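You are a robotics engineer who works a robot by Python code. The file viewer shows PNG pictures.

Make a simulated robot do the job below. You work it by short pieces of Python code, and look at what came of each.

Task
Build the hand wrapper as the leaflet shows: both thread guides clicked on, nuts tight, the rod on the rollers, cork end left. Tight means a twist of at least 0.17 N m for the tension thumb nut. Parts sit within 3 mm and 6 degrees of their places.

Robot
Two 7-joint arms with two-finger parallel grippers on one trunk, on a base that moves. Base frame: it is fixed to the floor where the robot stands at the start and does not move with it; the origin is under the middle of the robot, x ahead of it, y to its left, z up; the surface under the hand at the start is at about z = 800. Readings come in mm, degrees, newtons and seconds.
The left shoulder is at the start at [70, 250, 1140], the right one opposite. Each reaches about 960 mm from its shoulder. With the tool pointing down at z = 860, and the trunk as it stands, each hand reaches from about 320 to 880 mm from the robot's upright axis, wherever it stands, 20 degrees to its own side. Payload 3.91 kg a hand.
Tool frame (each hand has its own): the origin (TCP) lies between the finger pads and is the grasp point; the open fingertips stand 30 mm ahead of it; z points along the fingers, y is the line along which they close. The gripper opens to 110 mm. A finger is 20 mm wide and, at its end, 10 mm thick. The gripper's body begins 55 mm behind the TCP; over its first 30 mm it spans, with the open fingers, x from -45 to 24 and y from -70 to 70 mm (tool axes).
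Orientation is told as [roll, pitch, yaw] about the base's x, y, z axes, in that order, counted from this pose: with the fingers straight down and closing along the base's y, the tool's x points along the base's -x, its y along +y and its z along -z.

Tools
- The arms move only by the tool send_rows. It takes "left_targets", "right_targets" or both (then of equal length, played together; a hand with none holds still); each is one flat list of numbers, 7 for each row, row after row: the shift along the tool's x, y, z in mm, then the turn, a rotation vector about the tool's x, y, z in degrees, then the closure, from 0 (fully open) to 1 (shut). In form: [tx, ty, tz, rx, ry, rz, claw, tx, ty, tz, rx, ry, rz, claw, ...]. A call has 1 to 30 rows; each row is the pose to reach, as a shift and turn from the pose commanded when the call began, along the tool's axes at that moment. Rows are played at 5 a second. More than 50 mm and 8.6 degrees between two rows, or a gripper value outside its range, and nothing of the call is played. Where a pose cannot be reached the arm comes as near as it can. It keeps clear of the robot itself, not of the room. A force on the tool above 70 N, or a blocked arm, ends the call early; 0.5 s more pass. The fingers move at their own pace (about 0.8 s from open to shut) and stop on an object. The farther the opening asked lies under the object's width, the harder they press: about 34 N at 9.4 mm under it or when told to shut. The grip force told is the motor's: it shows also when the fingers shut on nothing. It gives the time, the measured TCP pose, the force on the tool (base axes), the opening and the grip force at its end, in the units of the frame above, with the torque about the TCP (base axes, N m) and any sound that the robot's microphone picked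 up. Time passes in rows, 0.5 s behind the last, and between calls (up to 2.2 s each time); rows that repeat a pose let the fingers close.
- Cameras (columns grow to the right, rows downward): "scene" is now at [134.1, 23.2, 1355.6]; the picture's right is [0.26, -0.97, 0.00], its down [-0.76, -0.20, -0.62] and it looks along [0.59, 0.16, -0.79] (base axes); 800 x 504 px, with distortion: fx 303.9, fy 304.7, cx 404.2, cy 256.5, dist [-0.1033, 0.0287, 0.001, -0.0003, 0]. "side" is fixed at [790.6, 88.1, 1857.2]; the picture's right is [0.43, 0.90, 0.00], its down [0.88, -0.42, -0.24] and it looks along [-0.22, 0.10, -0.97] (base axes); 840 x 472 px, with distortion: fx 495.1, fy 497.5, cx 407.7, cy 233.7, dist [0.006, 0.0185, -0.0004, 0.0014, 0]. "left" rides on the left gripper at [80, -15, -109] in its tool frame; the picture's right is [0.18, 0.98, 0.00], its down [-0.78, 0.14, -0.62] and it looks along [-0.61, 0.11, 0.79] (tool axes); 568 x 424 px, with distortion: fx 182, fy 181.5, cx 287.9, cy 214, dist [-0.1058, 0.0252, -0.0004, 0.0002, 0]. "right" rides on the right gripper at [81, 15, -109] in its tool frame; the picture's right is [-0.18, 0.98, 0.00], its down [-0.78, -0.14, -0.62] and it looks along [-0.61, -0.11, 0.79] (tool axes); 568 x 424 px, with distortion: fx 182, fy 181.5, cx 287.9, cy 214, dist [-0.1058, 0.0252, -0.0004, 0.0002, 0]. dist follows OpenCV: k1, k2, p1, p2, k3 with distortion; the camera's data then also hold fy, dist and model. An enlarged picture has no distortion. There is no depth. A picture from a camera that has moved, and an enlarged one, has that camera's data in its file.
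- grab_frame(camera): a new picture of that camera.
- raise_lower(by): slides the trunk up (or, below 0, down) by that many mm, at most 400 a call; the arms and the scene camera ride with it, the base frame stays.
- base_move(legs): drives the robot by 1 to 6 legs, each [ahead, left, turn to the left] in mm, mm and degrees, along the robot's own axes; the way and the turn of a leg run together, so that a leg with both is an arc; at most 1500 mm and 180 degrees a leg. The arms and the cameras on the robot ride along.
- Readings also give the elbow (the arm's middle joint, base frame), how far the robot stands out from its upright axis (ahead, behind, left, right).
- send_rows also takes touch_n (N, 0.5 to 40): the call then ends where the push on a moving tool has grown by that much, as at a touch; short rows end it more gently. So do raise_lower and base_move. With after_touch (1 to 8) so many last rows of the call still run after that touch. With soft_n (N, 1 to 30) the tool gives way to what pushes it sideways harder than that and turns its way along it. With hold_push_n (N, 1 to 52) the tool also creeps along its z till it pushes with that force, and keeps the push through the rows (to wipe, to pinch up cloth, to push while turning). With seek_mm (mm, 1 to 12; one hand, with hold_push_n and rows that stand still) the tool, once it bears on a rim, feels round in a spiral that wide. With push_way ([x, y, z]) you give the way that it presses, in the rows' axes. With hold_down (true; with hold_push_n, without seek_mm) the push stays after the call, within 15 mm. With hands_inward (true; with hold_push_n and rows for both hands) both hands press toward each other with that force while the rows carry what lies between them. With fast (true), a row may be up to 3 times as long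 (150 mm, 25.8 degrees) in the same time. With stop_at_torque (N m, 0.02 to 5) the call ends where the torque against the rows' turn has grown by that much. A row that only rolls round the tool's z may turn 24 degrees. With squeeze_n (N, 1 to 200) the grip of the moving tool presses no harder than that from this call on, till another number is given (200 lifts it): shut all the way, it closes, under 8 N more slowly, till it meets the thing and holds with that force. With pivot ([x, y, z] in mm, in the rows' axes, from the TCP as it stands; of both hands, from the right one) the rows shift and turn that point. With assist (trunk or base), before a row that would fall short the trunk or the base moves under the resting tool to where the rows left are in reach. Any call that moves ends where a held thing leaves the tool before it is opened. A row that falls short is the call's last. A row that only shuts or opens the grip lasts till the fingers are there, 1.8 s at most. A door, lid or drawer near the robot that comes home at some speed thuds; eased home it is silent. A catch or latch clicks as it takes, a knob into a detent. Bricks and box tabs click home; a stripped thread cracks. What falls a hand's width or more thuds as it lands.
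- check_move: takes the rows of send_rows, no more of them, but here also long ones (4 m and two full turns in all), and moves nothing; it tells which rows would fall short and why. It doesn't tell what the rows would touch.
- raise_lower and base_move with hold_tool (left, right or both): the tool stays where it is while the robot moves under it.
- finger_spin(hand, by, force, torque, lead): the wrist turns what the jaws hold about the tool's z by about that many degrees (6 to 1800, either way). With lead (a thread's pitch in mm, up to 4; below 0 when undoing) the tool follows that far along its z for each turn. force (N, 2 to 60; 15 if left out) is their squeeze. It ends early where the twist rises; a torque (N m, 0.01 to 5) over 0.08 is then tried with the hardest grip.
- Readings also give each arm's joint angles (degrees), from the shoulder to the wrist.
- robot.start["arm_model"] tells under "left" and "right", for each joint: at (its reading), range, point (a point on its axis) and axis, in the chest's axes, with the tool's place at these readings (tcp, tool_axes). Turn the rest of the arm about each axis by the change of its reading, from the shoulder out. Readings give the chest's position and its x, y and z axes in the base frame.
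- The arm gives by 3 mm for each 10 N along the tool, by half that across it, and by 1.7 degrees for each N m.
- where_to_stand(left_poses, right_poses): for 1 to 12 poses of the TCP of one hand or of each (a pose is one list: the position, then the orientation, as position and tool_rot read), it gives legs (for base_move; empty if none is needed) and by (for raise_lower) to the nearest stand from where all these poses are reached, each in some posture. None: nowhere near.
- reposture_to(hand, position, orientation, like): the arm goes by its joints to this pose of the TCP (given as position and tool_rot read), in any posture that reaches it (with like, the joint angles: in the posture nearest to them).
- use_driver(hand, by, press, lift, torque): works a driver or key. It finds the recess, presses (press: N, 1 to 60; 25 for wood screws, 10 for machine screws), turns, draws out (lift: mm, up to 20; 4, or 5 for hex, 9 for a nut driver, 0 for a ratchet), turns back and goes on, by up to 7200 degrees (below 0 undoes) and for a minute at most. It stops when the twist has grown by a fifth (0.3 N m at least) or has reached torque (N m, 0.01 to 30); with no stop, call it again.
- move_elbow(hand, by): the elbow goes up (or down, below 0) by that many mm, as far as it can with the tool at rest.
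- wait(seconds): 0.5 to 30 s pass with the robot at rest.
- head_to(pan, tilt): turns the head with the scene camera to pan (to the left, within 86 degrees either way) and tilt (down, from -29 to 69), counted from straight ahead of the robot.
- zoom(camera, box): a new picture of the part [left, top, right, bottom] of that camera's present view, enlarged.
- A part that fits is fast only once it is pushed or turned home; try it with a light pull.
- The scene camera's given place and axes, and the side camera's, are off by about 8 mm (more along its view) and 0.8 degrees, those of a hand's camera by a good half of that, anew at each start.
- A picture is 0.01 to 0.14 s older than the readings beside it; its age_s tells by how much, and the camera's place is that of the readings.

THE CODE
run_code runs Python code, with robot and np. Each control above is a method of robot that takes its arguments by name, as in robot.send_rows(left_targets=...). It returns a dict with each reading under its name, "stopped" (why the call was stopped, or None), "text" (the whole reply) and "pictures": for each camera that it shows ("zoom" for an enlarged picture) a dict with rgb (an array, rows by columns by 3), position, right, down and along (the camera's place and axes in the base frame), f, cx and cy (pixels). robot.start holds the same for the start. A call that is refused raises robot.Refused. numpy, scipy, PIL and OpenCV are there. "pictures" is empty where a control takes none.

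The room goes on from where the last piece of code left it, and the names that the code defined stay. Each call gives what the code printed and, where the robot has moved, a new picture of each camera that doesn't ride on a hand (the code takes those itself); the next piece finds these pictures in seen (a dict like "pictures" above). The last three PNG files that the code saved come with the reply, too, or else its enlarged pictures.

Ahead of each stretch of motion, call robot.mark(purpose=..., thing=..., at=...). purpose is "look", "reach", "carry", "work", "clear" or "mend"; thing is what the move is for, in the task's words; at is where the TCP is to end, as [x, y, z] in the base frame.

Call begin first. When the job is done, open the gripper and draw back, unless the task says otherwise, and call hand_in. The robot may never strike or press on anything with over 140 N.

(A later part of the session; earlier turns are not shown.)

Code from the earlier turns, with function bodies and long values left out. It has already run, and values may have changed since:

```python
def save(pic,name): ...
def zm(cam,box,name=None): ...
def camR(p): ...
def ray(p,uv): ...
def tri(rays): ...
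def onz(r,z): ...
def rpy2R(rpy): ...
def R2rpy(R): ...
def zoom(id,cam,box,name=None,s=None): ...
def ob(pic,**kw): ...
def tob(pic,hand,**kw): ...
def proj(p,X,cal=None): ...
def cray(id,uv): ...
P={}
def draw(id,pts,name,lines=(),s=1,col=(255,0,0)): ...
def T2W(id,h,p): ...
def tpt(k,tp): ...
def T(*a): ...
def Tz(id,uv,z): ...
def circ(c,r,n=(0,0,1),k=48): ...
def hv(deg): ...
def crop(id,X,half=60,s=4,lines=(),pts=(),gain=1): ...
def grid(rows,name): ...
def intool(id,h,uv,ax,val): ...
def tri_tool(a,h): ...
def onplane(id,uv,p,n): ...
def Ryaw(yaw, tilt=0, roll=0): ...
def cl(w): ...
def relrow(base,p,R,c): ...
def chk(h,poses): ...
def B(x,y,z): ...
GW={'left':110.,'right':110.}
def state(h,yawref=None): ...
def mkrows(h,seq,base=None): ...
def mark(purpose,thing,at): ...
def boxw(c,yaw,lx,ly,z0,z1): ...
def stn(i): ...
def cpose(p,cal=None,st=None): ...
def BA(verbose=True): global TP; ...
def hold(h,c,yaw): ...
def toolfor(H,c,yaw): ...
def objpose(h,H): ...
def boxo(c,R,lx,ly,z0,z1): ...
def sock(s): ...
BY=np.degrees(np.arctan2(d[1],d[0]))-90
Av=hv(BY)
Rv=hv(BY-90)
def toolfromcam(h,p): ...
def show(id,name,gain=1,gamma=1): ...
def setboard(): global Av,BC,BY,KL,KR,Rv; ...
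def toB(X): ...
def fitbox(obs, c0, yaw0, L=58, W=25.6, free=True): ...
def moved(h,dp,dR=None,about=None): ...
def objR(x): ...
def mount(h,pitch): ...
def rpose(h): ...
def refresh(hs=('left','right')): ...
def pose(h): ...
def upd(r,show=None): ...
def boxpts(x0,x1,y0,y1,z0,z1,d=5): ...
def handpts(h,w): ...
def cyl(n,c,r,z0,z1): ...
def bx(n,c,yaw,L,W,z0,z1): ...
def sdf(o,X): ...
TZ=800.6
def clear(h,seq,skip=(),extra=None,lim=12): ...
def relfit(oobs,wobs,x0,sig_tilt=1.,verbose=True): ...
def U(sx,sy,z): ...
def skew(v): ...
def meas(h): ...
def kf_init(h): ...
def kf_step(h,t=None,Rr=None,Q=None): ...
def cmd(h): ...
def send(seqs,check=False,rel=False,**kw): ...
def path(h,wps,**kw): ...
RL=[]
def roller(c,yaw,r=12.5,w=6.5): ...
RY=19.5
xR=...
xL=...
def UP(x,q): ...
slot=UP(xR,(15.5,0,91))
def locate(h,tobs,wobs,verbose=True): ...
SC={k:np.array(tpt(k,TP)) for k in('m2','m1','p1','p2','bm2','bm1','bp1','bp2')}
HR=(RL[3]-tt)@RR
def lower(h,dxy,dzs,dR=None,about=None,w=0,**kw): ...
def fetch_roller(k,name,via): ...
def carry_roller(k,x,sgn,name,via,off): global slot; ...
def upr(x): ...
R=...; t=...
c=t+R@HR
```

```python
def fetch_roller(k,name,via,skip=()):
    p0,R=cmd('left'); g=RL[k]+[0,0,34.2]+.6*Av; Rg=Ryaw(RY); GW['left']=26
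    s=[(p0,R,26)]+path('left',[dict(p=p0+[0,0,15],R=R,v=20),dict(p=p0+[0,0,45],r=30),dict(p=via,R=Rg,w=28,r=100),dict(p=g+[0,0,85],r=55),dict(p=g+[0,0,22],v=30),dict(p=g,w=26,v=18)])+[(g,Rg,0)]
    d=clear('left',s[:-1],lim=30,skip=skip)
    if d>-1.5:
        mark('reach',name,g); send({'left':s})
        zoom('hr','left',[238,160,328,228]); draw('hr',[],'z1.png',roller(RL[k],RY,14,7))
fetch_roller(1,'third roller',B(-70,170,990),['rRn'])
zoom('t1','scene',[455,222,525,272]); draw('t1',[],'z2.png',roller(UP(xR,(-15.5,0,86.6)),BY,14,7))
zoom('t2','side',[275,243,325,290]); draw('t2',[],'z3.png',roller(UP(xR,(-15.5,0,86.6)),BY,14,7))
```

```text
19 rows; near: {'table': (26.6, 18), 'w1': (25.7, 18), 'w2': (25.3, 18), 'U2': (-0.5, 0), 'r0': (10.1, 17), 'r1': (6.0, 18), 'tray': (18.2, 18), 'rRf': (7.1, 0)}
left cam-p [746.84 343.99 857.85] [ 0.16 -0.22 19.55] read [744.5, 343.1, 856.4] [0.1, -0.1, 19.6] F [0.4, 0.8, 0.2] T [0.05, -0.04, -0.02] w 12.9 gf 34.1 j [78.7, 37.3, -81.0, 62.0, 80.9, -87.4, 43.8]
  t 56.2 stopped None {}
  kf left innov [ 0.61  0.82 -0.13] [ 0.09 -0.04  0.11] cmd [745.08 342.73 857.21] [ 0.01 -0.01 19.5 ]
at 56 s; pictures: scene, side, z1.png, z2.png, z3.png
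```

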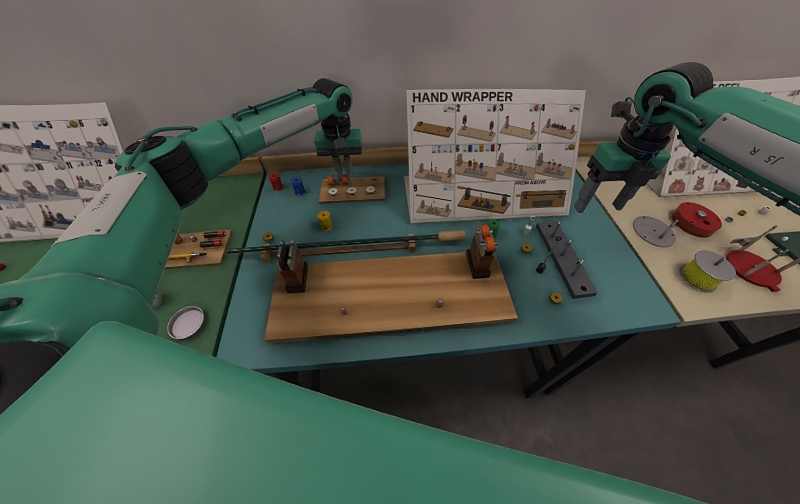

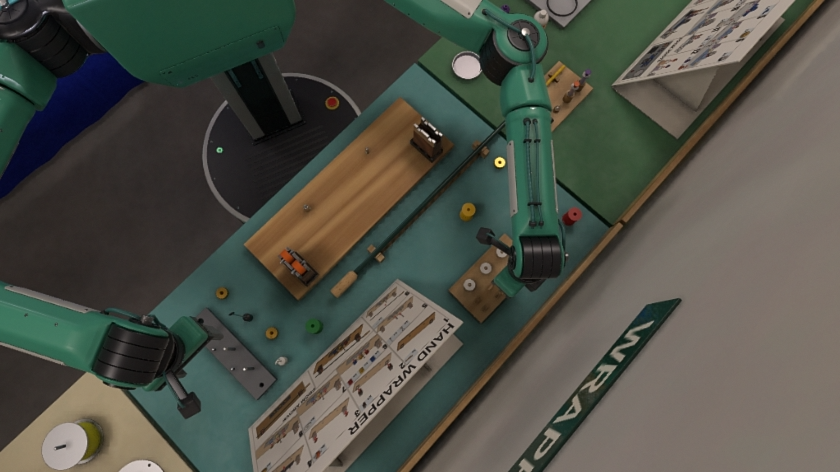

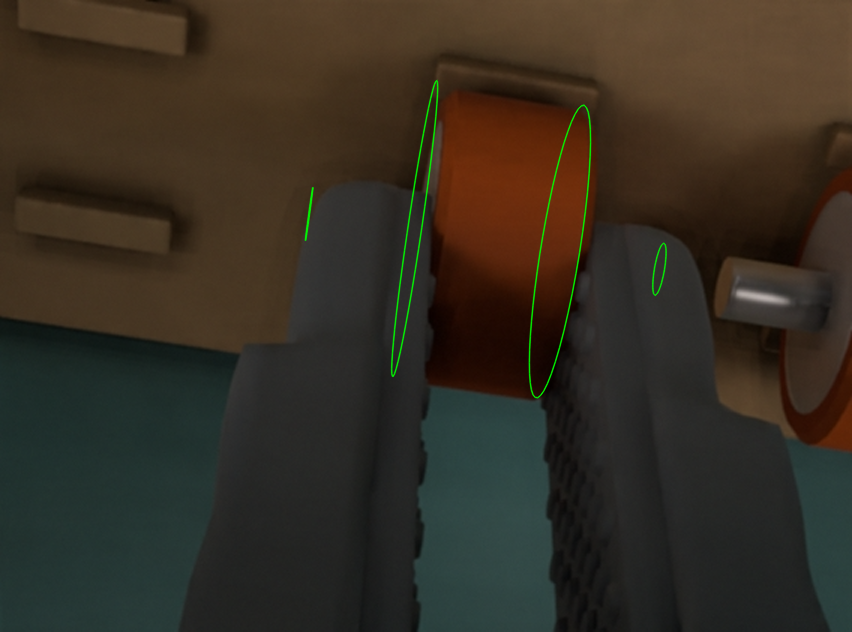

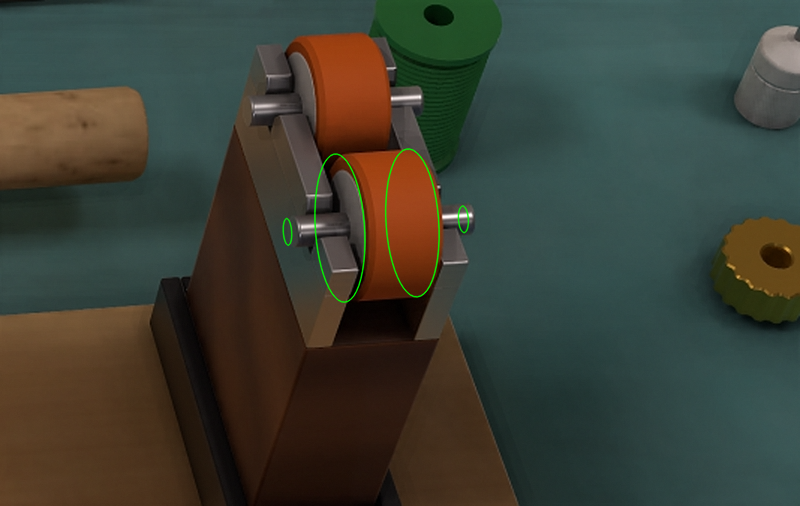

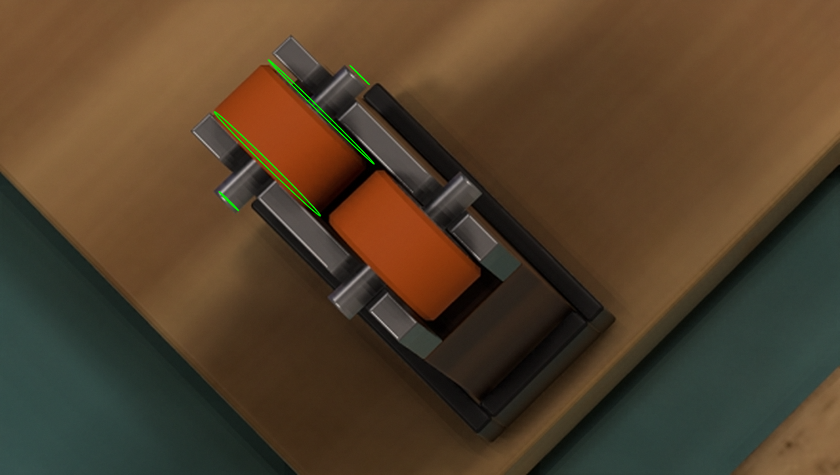

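```python
HR0=HR.copy(); HR=np.array([2.2,0,34.8])
carry_roller(1,xL,1,'third roller',B(-160,190,1000),2.2*Av)
def roller_pics(x,tag):
    t,R=pose('left'); c=t+R@HR; print(toB(c),toB(slot))
    zoom(tag,'left',[238,140,348,228]); draw(tag,[],'z1.png',upr(x)+roller(c,BY,14,7))
    zoom(tag+'s','scene',[250,220,320,270]); draw(tag+'s',[],'z2.png',upr(x)+roller(c,BY,14,7))
    zoom(tag+'d','side',[395,98,455,150]); draw(tag+'d',[t+R@SC[k] for k in('bm2','bm1','bp1','bp2')],'z3.png',upr(x))
roller_pics(xL,'h15')
```

```text
14 rows; near: {'table': (10.8, 0), 'w1': (28.0, 0), 'w2': (23.3, 1), 'U1': (3.5, 13), 'r0': (22.7, 0)}
14 rows: every row is in reach
left cam-p [426.38 319.43 970.24] [ 0.13  0.07 20.59] read [424.9, 319.1, 969.8] [0.1, 0.1, 20.6] F [0.0, 0.9, -0.7] T [0.04, -0.04, 0.01] w 12.9 gf 34.3 j [81.8, 71.4, -75.6, 130.6, 92.2, -96.7, 79.6]
  t 59.4 stopped None {}
  kf left innov [-2.06  0.49  0.01] [ 0.01  0.19 -0.22] cmd [427.4  318.7  970.24] [ 0.    0.01 20.8 ]
[-191.11   59.86  935.44] [-189.82   60.85  917.02]
at 59 s; pictures: scene, side, z1.png, z2.png, z3.png
```

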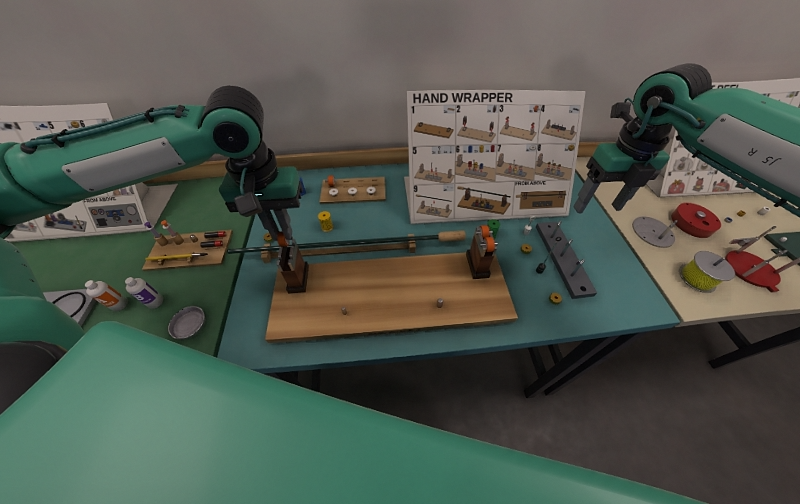

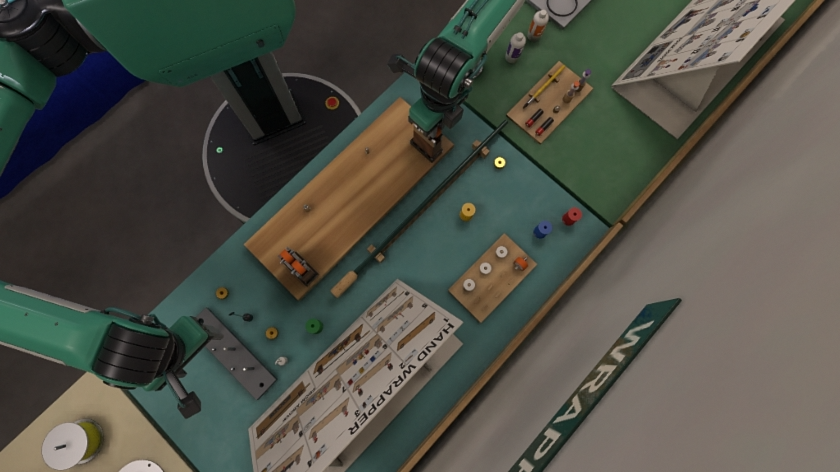

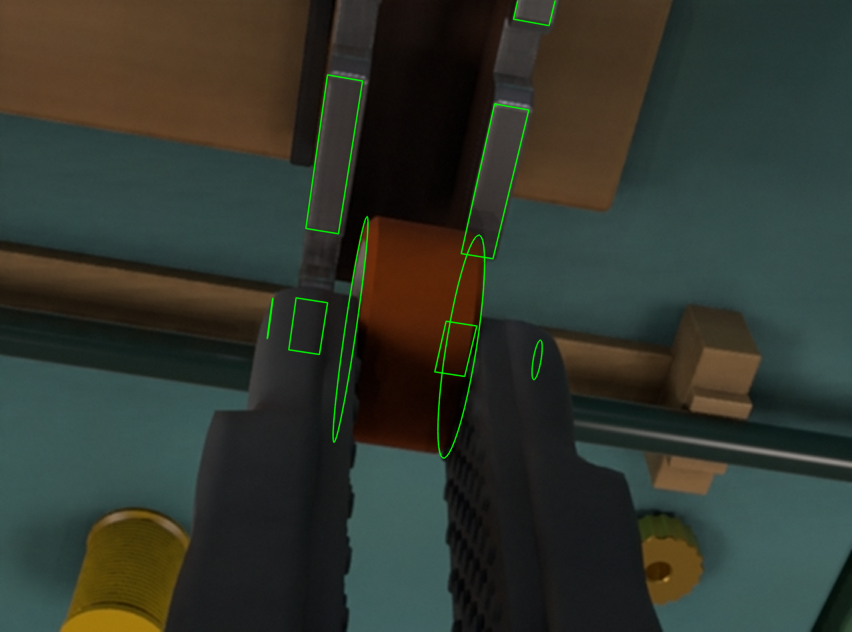

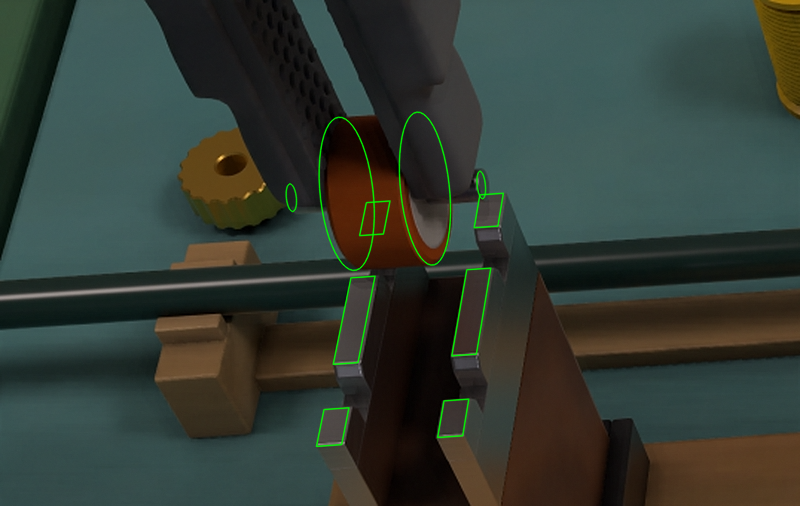

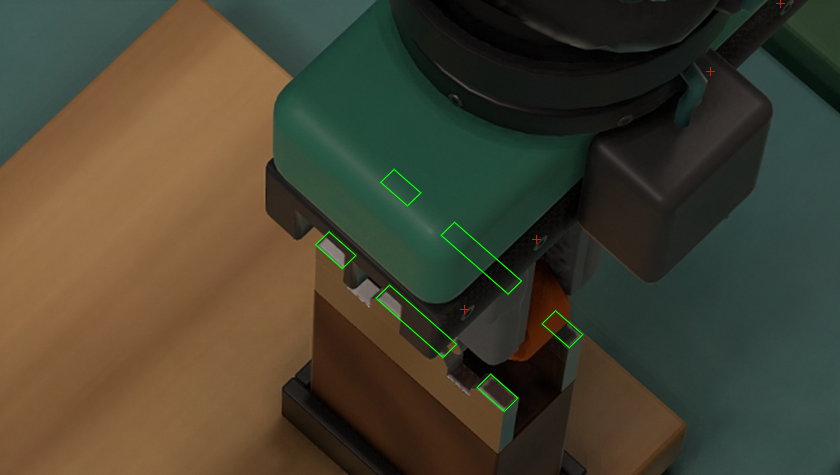

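```python
mark('carry','third roller',pose('left')[0]-[0,0,21])
lower('left',1.0*Rv+.2*Av,(1.5,5,9.5,14,17.5,20,21.5,23,24),touch_n=3)
zoom('h16s','scene',[250,220,320,270]); draw('h16s',[],'z1.png',roller(UP(xL,(15.5,0,86.6)),BY,14,7))
```

```text
left cam-p [429.42 318.38 946.84] [ 0.14  0.07 20.52] read [425.7, 317.6, 946.5] [0.1, 0.1, 20.6] F [-0.8, 0.9, 0.4] T [0.02, 0.0, 0.0] w 12.9 gf 34.1 j [79.4, 71.2, -76.8, 130.5, 89.4, -94.6, 79.4]
  t 61.8 stopped stopped in row 9 (left hand): the force on the tool changed by as much as was asked; the commanded pose now lies on the row's line, as far along as the tool got {}
  kf left innov [-0.31  0.05  0.31] [ 0.05  0.12 -0.24] cmd [427.97 317.84 946.55] [ 0.01  0.01 20.79]
  went down 23.4
at 62 s; pictures: scene, side, z1.png
```

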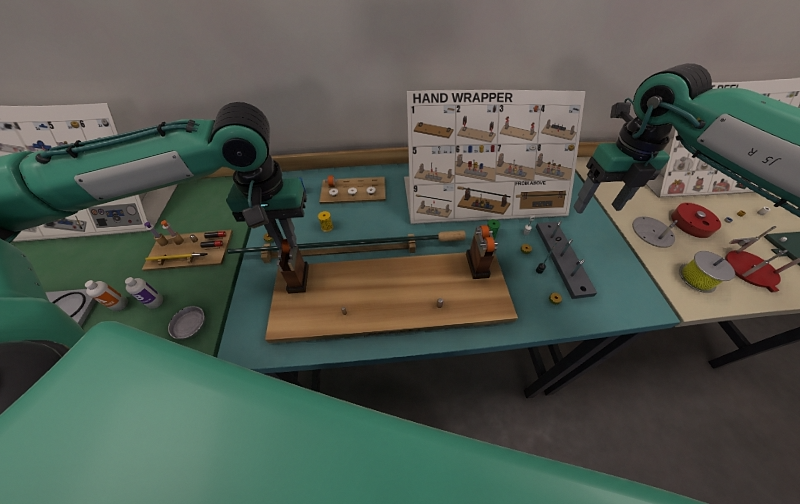

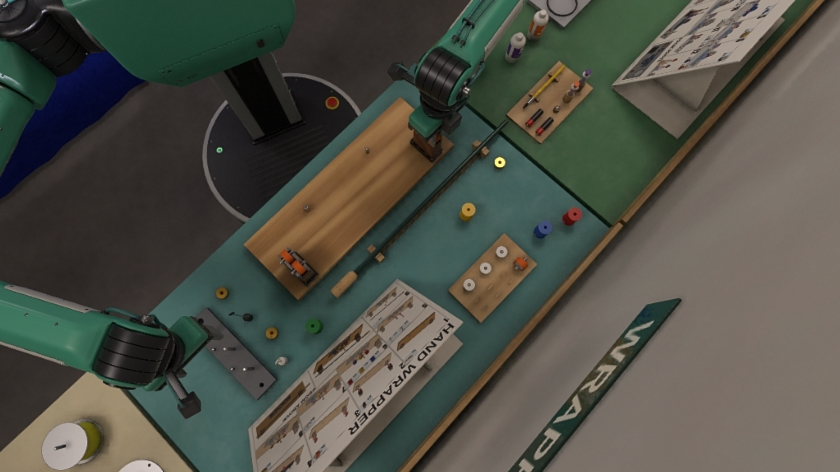

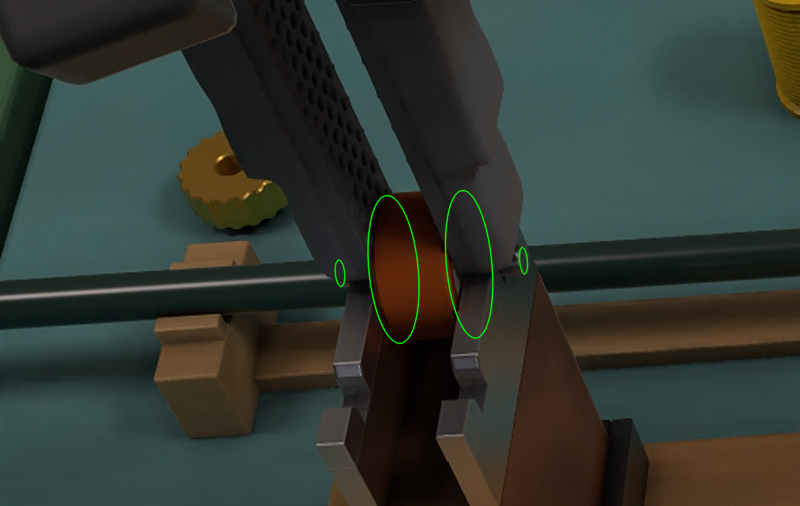

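```python
zoom('Rod2','side',[445,230,545,325]); draw('Rod2',[P['w1'],P['w2'],P['w3']],'z1.png',roller(RL[0],RY,14,7))
zoom('Ros2','scene',[315,165,390,210]); draw('Ros2',[P['w1'],P['w2'],P['w3']],'z2.png',roller(RL[0],RY,14,7))
```

```text
at 62 s; pictures: z1.png, z2.png
```

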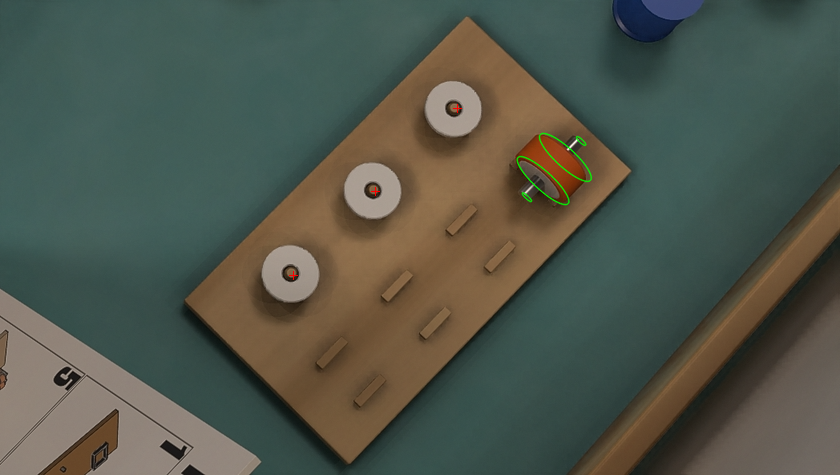

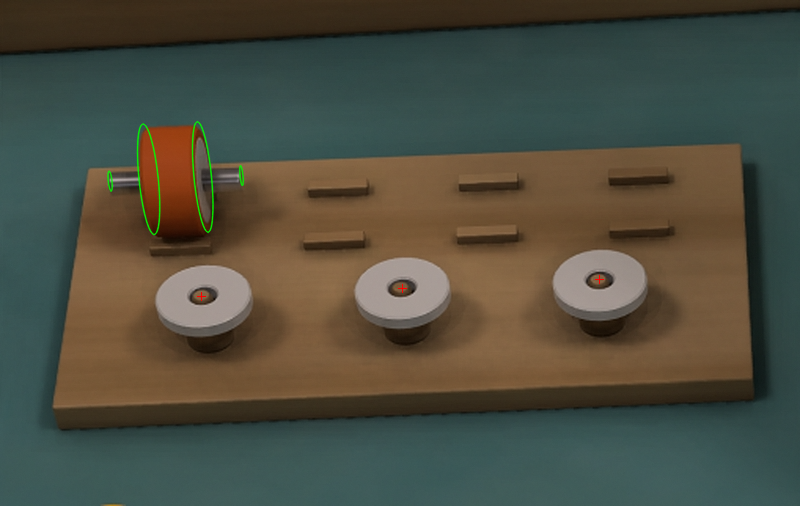

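```python
fetch_roller(0,'fourth roller',B(-165,200,985))
bx('rLf',UP(xL,(15.5,0,0)),BY,26,14,900,927)
zoom('t1','scene',[250,225,320,275]); draw('t1',[],'z2.png',roller(UP(xL,(15.5,0,86.6)),BY,14,7)+upr(xL))
```

```text
16 rows; near: {'table': (26.6, 15), 'w1': (25.6, 15), 'U1': (-1.0, 0), 'r0': (6.0, 15), 'tray': (18.2, 15)}
left cam-p [733.97 379.72 860.1 ] [ 0.11 -0.12 19.45] read [730.2, 380.1, 858.3] [-0.1, 0.0, 19.5] F [-0.5, -0.1, 0.9] T [0.03, 0.01, 0.02] w 13.0 gf 34.2 j [77.3, 41.3, -79.4, 64.0, 80.4, -87.6, 41.4]
  t 65.8 stopped None {}
  kf left innov [ 0.08 -0.66  1.73] [-0.03 -0.07 -0.06] cmd [732.14 380.47 858.13] [-0.01 -0.02 19.49]
at 66 s; pictures: scene, side, z1.png, z2.png
```

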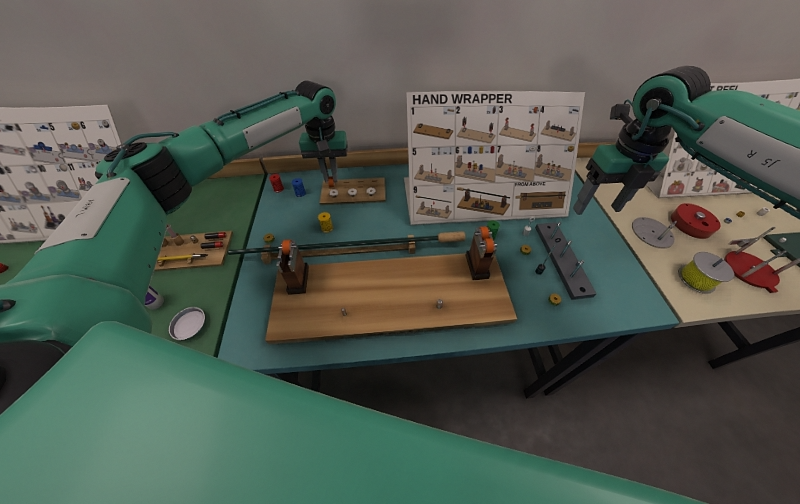

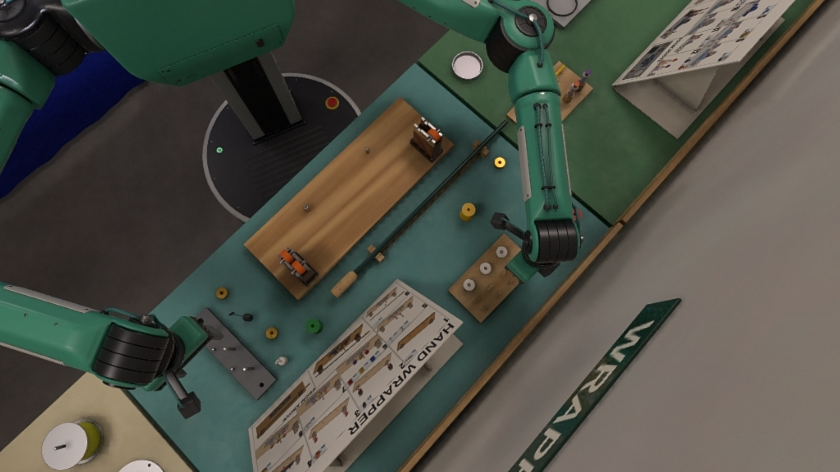

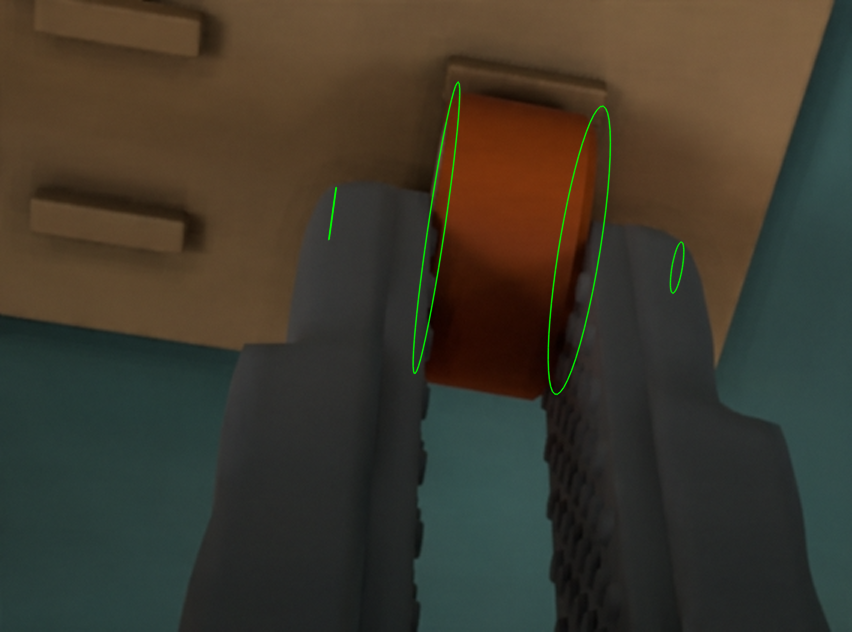

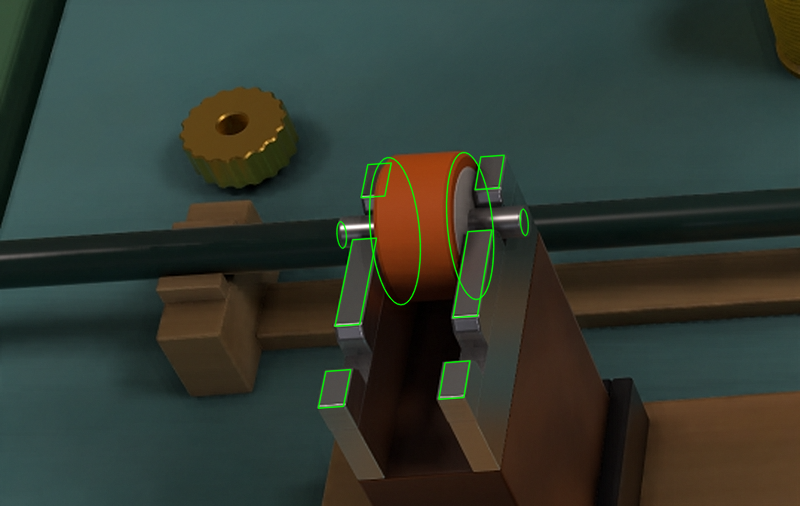

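```python
HR=np.array([2.0,0,35.2])
carry_roller(0,xL,-1,'fourth roller',B(-175,190,1003),2.0*Av+.6*Rv)
roller_pics(xL,'h17')
```

```text
14 rows; near: {'table': (12.5, 0), 'w1': (20.9, 0), 'U1': (3.5, 13), 'rLf': (2.0, 13)}
14 rows: every row is in reach
left cam-p [398.23 306.02 969.29] [ 0.06 -0.12 20.9 ] read [394.9, 307.5, 969.8] [0.1, -0.1, 20.9] F [0.7, -0.2, -0.2] T [-0.01, -0.02, 0.03] w 12.9 gf 34.3 j [81.2, 72.2, -74.5, 135.8, 93.0, -97.0, 84.3]
  t 68.9 stopped None {}
  kf left innov [-2.28 -0.22 -0.62] [ 0.13 -0.04  0.05] cmd [398.4  306.93 969.97] [ 0.   -0.02 20.81]
[-188.46   29.1   934.08] [-189.78   29.85  917.02]
at 69 s; pictures: scene, side, z1.png, z2.png, z3.png
```

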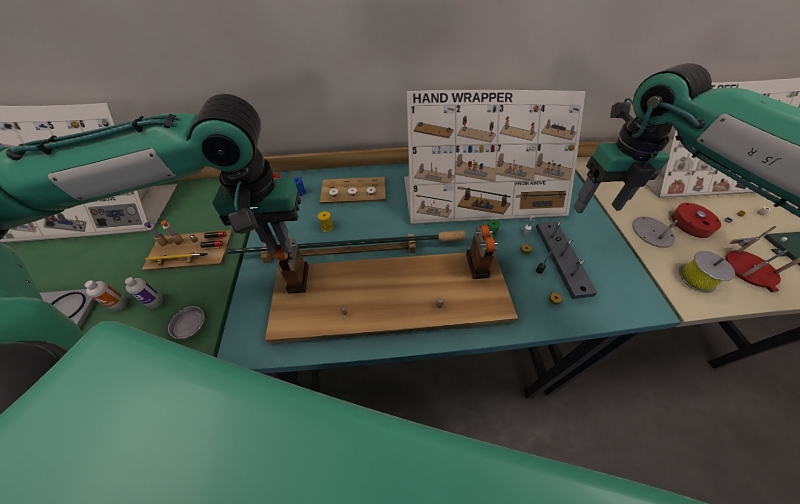

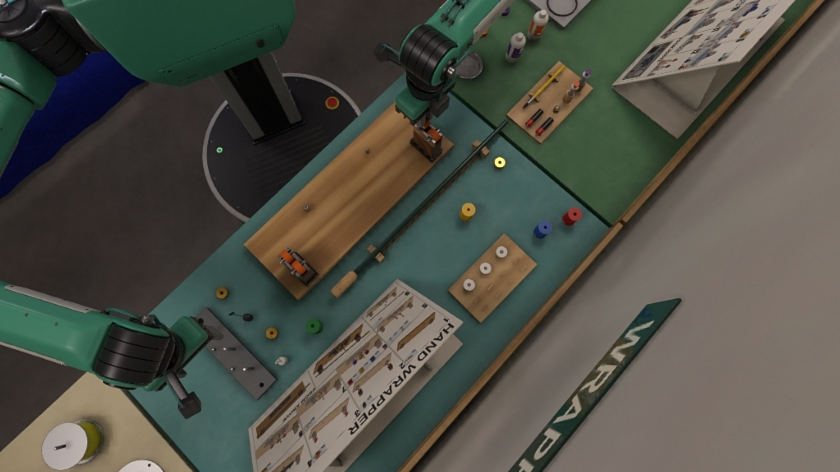

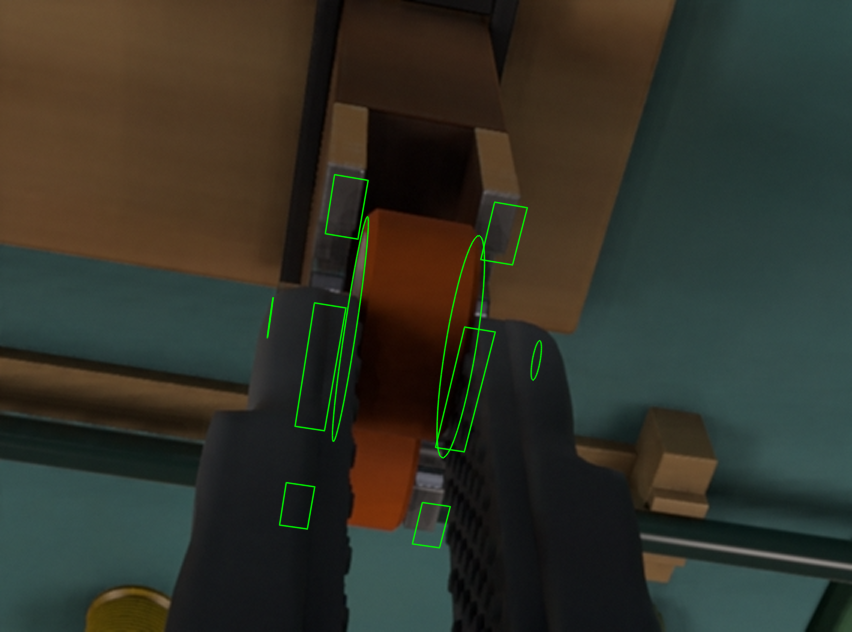

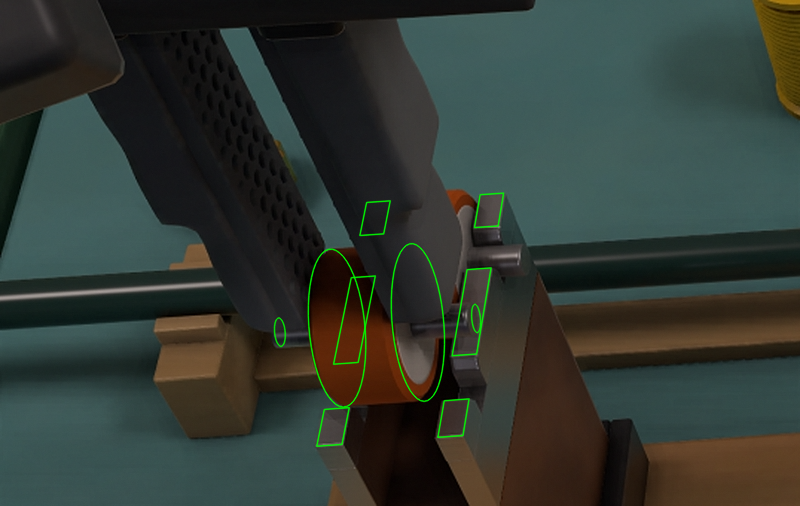

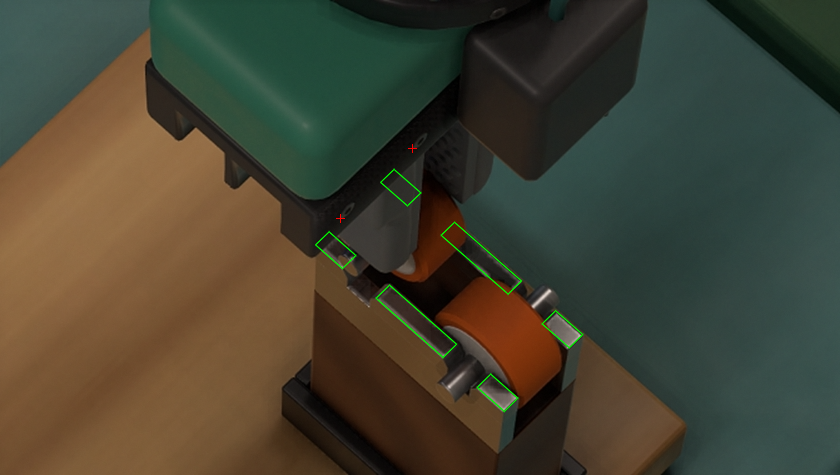

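```python
HR=np.array([2.6,0,35.4])
t,R=locate('left',[('h17d',SC['bm1'],(420,141)),('h17d',SC['bm2'],(348,210)),('h17s',HR+[0,-17,0],(468,317))],
 [('h17',UP(xL,(-29,-12.8,91)),(329,163)),('h17',UP(xL,(-29,12.8,91)),(521,196)),('h17',UP(xL,(-29,-12.8,67.5)),(334,102)),('h17',UP(xL,(-29,12.8,67.5)),(508,133)),
  ('h17d',UP(xL,(29,12.8,91)),(581,337)),('h17d',UP(xL,(29,-12.8,91)),(503,411)),('h17d',UP(xL,(-29,-12.8,67.5)),(314,291)),('h17s',UP(xL,(-29,12.8,91)),(316,446)),('h17s',UP(xL,(-29,-12.8,91)),(464,435))])
c=t+R@HR; print('roller',toB(c),'slot',toB(slot))
if np.linalg.norm((slot-c)[:2])<2.5:
    mark('carry','fourth roller',pose('left')[0]-[0,0,21])
    lower('left',(slot-c)*.8,(1.5,5,9.5,14,17.5,20,21.5,22.5,23.5),touch_n=3)
    zoom('h18s','scene',[250,228,320,278]); draw('h18s',[],'z1.png',roller(UP(xL,(-15.5,0,86.6)),BY,14,7))
```

```text
true tool [-189.57   31.61  970.71] delta [ 0.15  1.28  1.42 -0.14 -0.09  0.02] sd [0.15 0.17 0.45] res [-0.  1. -0.  1.  0. -1. -1.  1. -1.  1.  1. -0. -0. -0.  1. -2.  0.  0. -0. -0.  1.  0. -1.  0.]
roller [-189.5    29.11  935.3 ] slot [-189.78   29.85  917.02]
left cam-p [399.18 307.55 955.77] [ 0.17 -0.16 20.82] read [397.6, 306.8, 954.6] [0.1, -0.1, 20.8] F [-1.1, 0.4, -0.6] T [0.01, 0.01, -0.01] w 12.9 gf 34.1 j [79.3, 72.4, -75.4, 135.7, 90.6, -95.4, 83.8]
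  t 70.7 stopped stopped in row 6 (left hand): the force on the tool changed by as much as was asked; the commanded pose now lies on the row's line, as far along as the tool got {}
  kf left innov [-0.3  -0.2   5.39] [ 0.15 -0.07  0.02] cmd [398.8  307.28 955.31] [ 0.01 -0.03 20.81]
  went down 13.5
at 71 s; pictures: scene, side, z1.png
```

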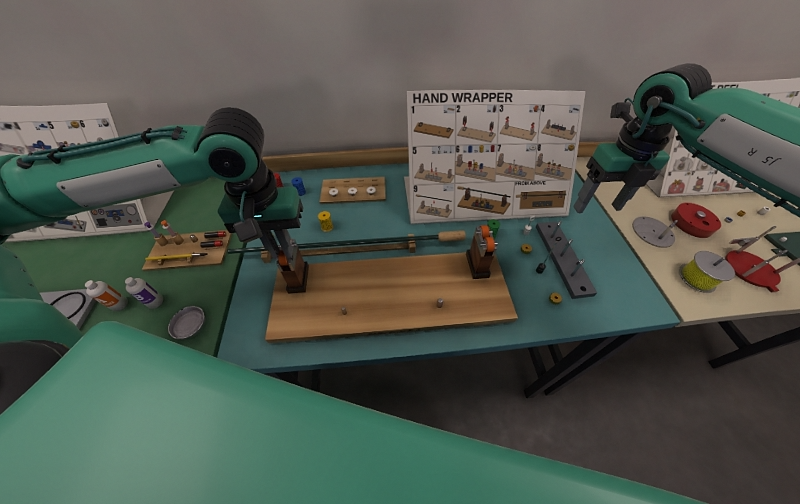

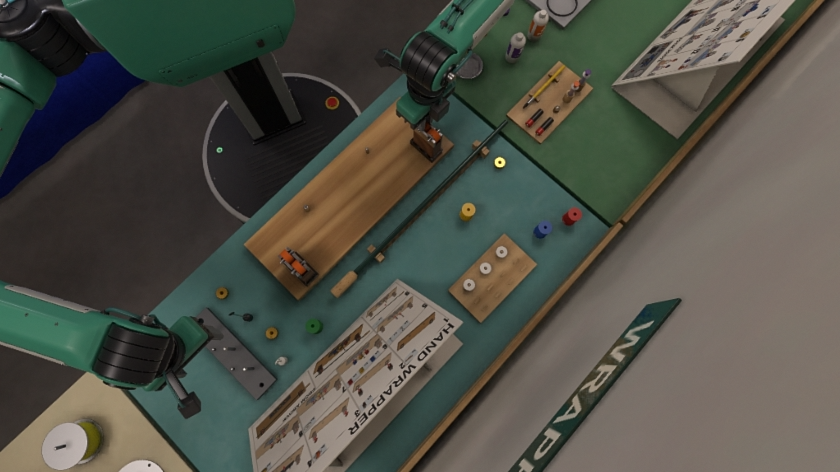

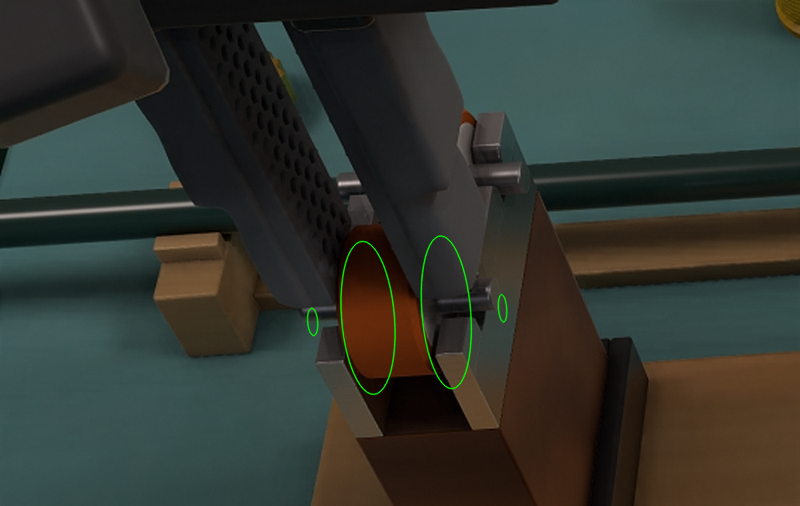

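```python
zoom('h18s2','scene',[268,248,308,276]); show('h18s2','z1.png',1.8,.7)
zoom('h18d','side',[405,112,450,150]); show('h18d','z2.png',1.8,.7)
zoom('h18','left',[238,140,348,228]); t,R=pose('left'); draw('h18',[],'z3.png',upr(xL)+roller(t+R@HR,BY,14,7))
```

```text
at 71 s; pictures: z1.png, z2.png, z3.png
```

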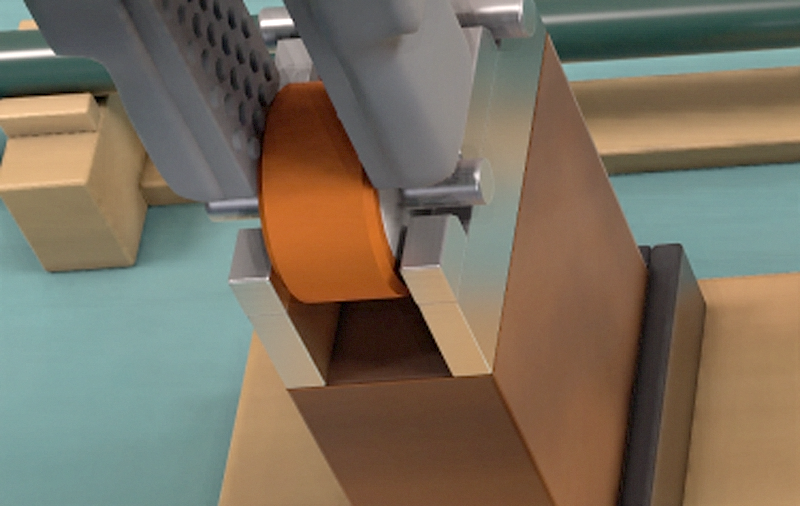

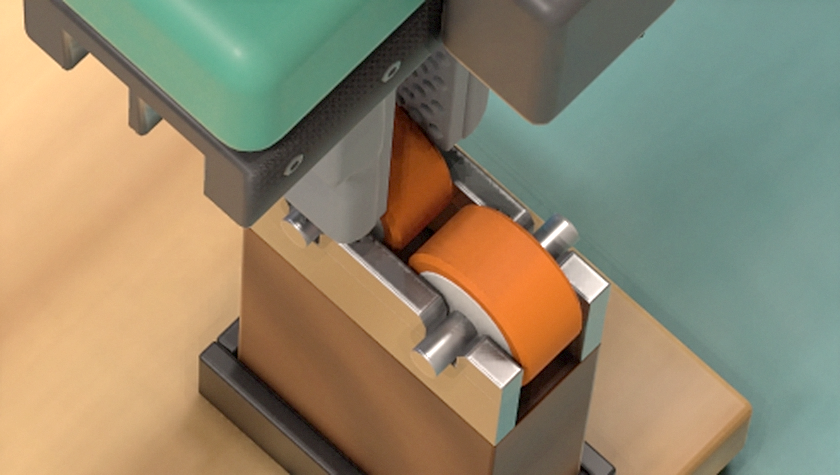

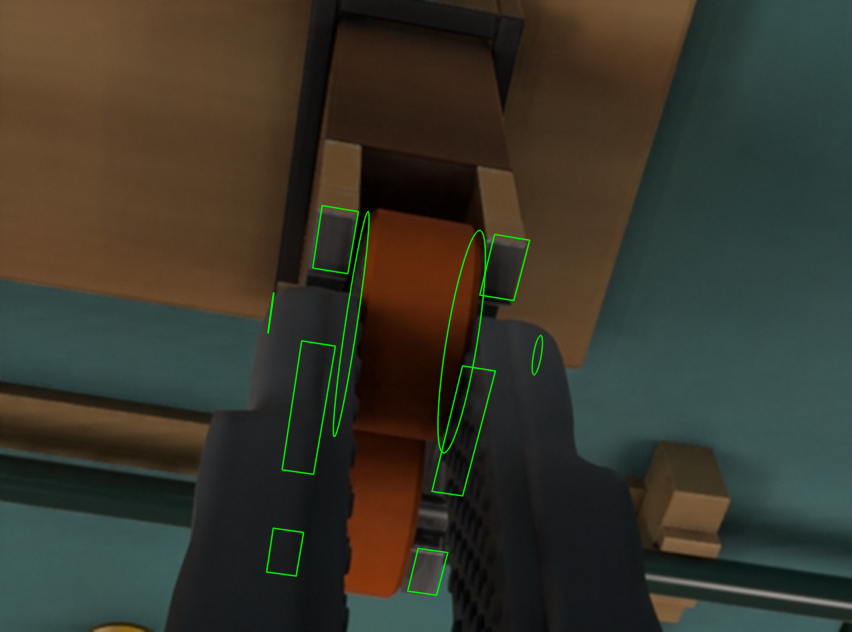

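```python
a,e=T('h18s2',(486,183),'h18d',(294,236)); print('held axle end',toB(a),e)
b,e=T('h18s2',(529,14),'h18d',(426,361)); print('seated axle end',toB(b),e)
k,e=T('h18s2',(441,264),'h18d',(245,200)); 
k,e=T('h18s2',(492,375),'h18d',(244,229)); print('wood corner',toB(k),e,toB(UP(xL,(-29,-12.8,67.5))))
print(toB(slot))
```

```text
held axle end [-173.48   30.96  915.21] [0.0, 0.0]
seated axle end [-172.79   61.09  912.97] [0.4, 0.4]
wood corner [-176.84   17.06  892.89] [0.4, 0.4] [-176.95   16.37  893.52]
[-189.78   29.85  917.02]
at 71 s; pictures: none, as the robot has not moved
```

```python
PLc=(P['pbig']+P['psmall'])/2; d=P['psmall']-P['pbig']; PLy=np.degrees(np.arctan2(d[1],d[0])); print(PLc,PLy,np.linalg.norm(d))
bx('plate',PLc,PLy,212,54,TZ,814.6)
for k in('s_small','s_mid','s_big'): cyl(k,P[k],3,TZ,870)
p0,R=cmd('left'); GW['left']=26; gb_=np.array([*P['blue'][:2],900.])
sl=[(p0,R,26)]+path('left',[dict(p=p0+[0,0,15],R=R,v=20),dict(p=p0+[0,0,45],r=30),dict(p=gb_+[0,0,70],R=Ryaw(BY),w=46,r=60),dict(p=gb_,v=30)])
clear('left',sl,lim=30)
gp=np.array([*(PLc+5*hv(PLy))[:2],833.5]); Rp=Ryaw(PLy-180)
sr=path('right',[dict(p=gp+[0,0,110],R=Rp,w=70,r=30),dict(p=gp+[0,0,25],v=25),dict(p=gp,v=12,w=68)],vmax=25)
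clear('right',sr,lim=30); print(len(sl),len(sr))
```

```text
[ 637.95 -241.42  814.74] 21.75767018314562 183.99721566112856
15 rows; near: {'blue': (28.5, 14), 'U1': (7.6, 0), 'rLf': (8.0, 0)}
11 rows; near: {'table': (2.9, 10), 'gb': (4.2, 8), 'plate': (7.0, 10), 's_mid': (18.5, 10), 's_big': (27.7, 10)}
15 11
at 71 s; pictures: none, as the robot has not moved
```

```python
gp=np.array([*(PLc+10*hv(PLy))[:2],833.8])
sr=path('right',[dict(p=gp+[0,0,110],R=Rp,w=70,r=30),dict(p=gp+[0,0,25],v=20),dict(p=gp,v=10,w=68)],vmax=20)
clear('right',sr,lim=30)
n=max(len(sl),len(sr)); sr=[(*cmd('right'),74.)]*(n-len(sr))+sr+[(gp,Rp,0)]
mark('reach','thread carriage plate',gp); send({'left':sl,'right':sr})
bx('rLn',UP(xL,(-15.5,0,0)),BY,26,14,900,927)
zoom('t1','scene',[250,230,320,280]); draw('t1',[],'z1.png',roller(UP(xL,(-15.5,0,86.6)),BY,14,7)+upr(xL))
zoom('p1','right',[150,0,420,330]); draw('p1',[P[k] for k in('pbig','psmall','s_big','s_mid','s_small','gp_big','gp_small','nut2','gw','gb')],'z2.png')
zoom('p1s','scene',[520,205,640,305]); draw('p1s',[P[k] for k in('pbig','psmall','s_big','s_mid','s_small','gp_big','gp_small','nut2','gw','gb')],'z3.png')
```

```text
13 rows; near: {'table': (3.2, 12), 'nut2': (28.8, 10), 'gb': (6.8, 10), 'plate': (7.0, 12), 's_small': (26.7, 12), 's_mid': (18.8, 12)}
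left cam-p [686.16 457.8  900.51] [-0.11 -0.03 20.78] read [684.3, 457.0, 899.0] [0.0, 0.2, 20.7] F [-0.6, 0.1, 0.0] T [0.01, -0.02, 0.02] w 45.5 gf 0.1 j [78.1, 52.7, -76.5, 72.4, 81.9, -91.3, 39.4]
right cam-p [ 647.03 -235.25  833.57] [   0.06   -0.27 -158.28] read [648.0, -236.2, 834.1] [0.2, -0.2, -158.2] F [0.0, -0.6, 0.8] T [-0.16, 0.33, 0.1] w 53.4 gf 33.6 j [80.2, 40.5, -91.2, 87.7, -97.3, 82.2, 26.0]
  t 75.2 stopped None {}
  kf left innov [-0.06  0.88 -0.25] [-0.1  0.1  0. ] cmd [685.35 456.65 899.85] [-0.    0.01 20.71]
  kf right innov [ 0.28  2.08 -0.21] [ 0.06 -0.39 -0.17] cmd [ 647.65 -236.36  833.7 ] [  -0.02    0.24 -158.34]
at 75 s; pictures: scene, side, z1.png, z2.png, z3.png
```

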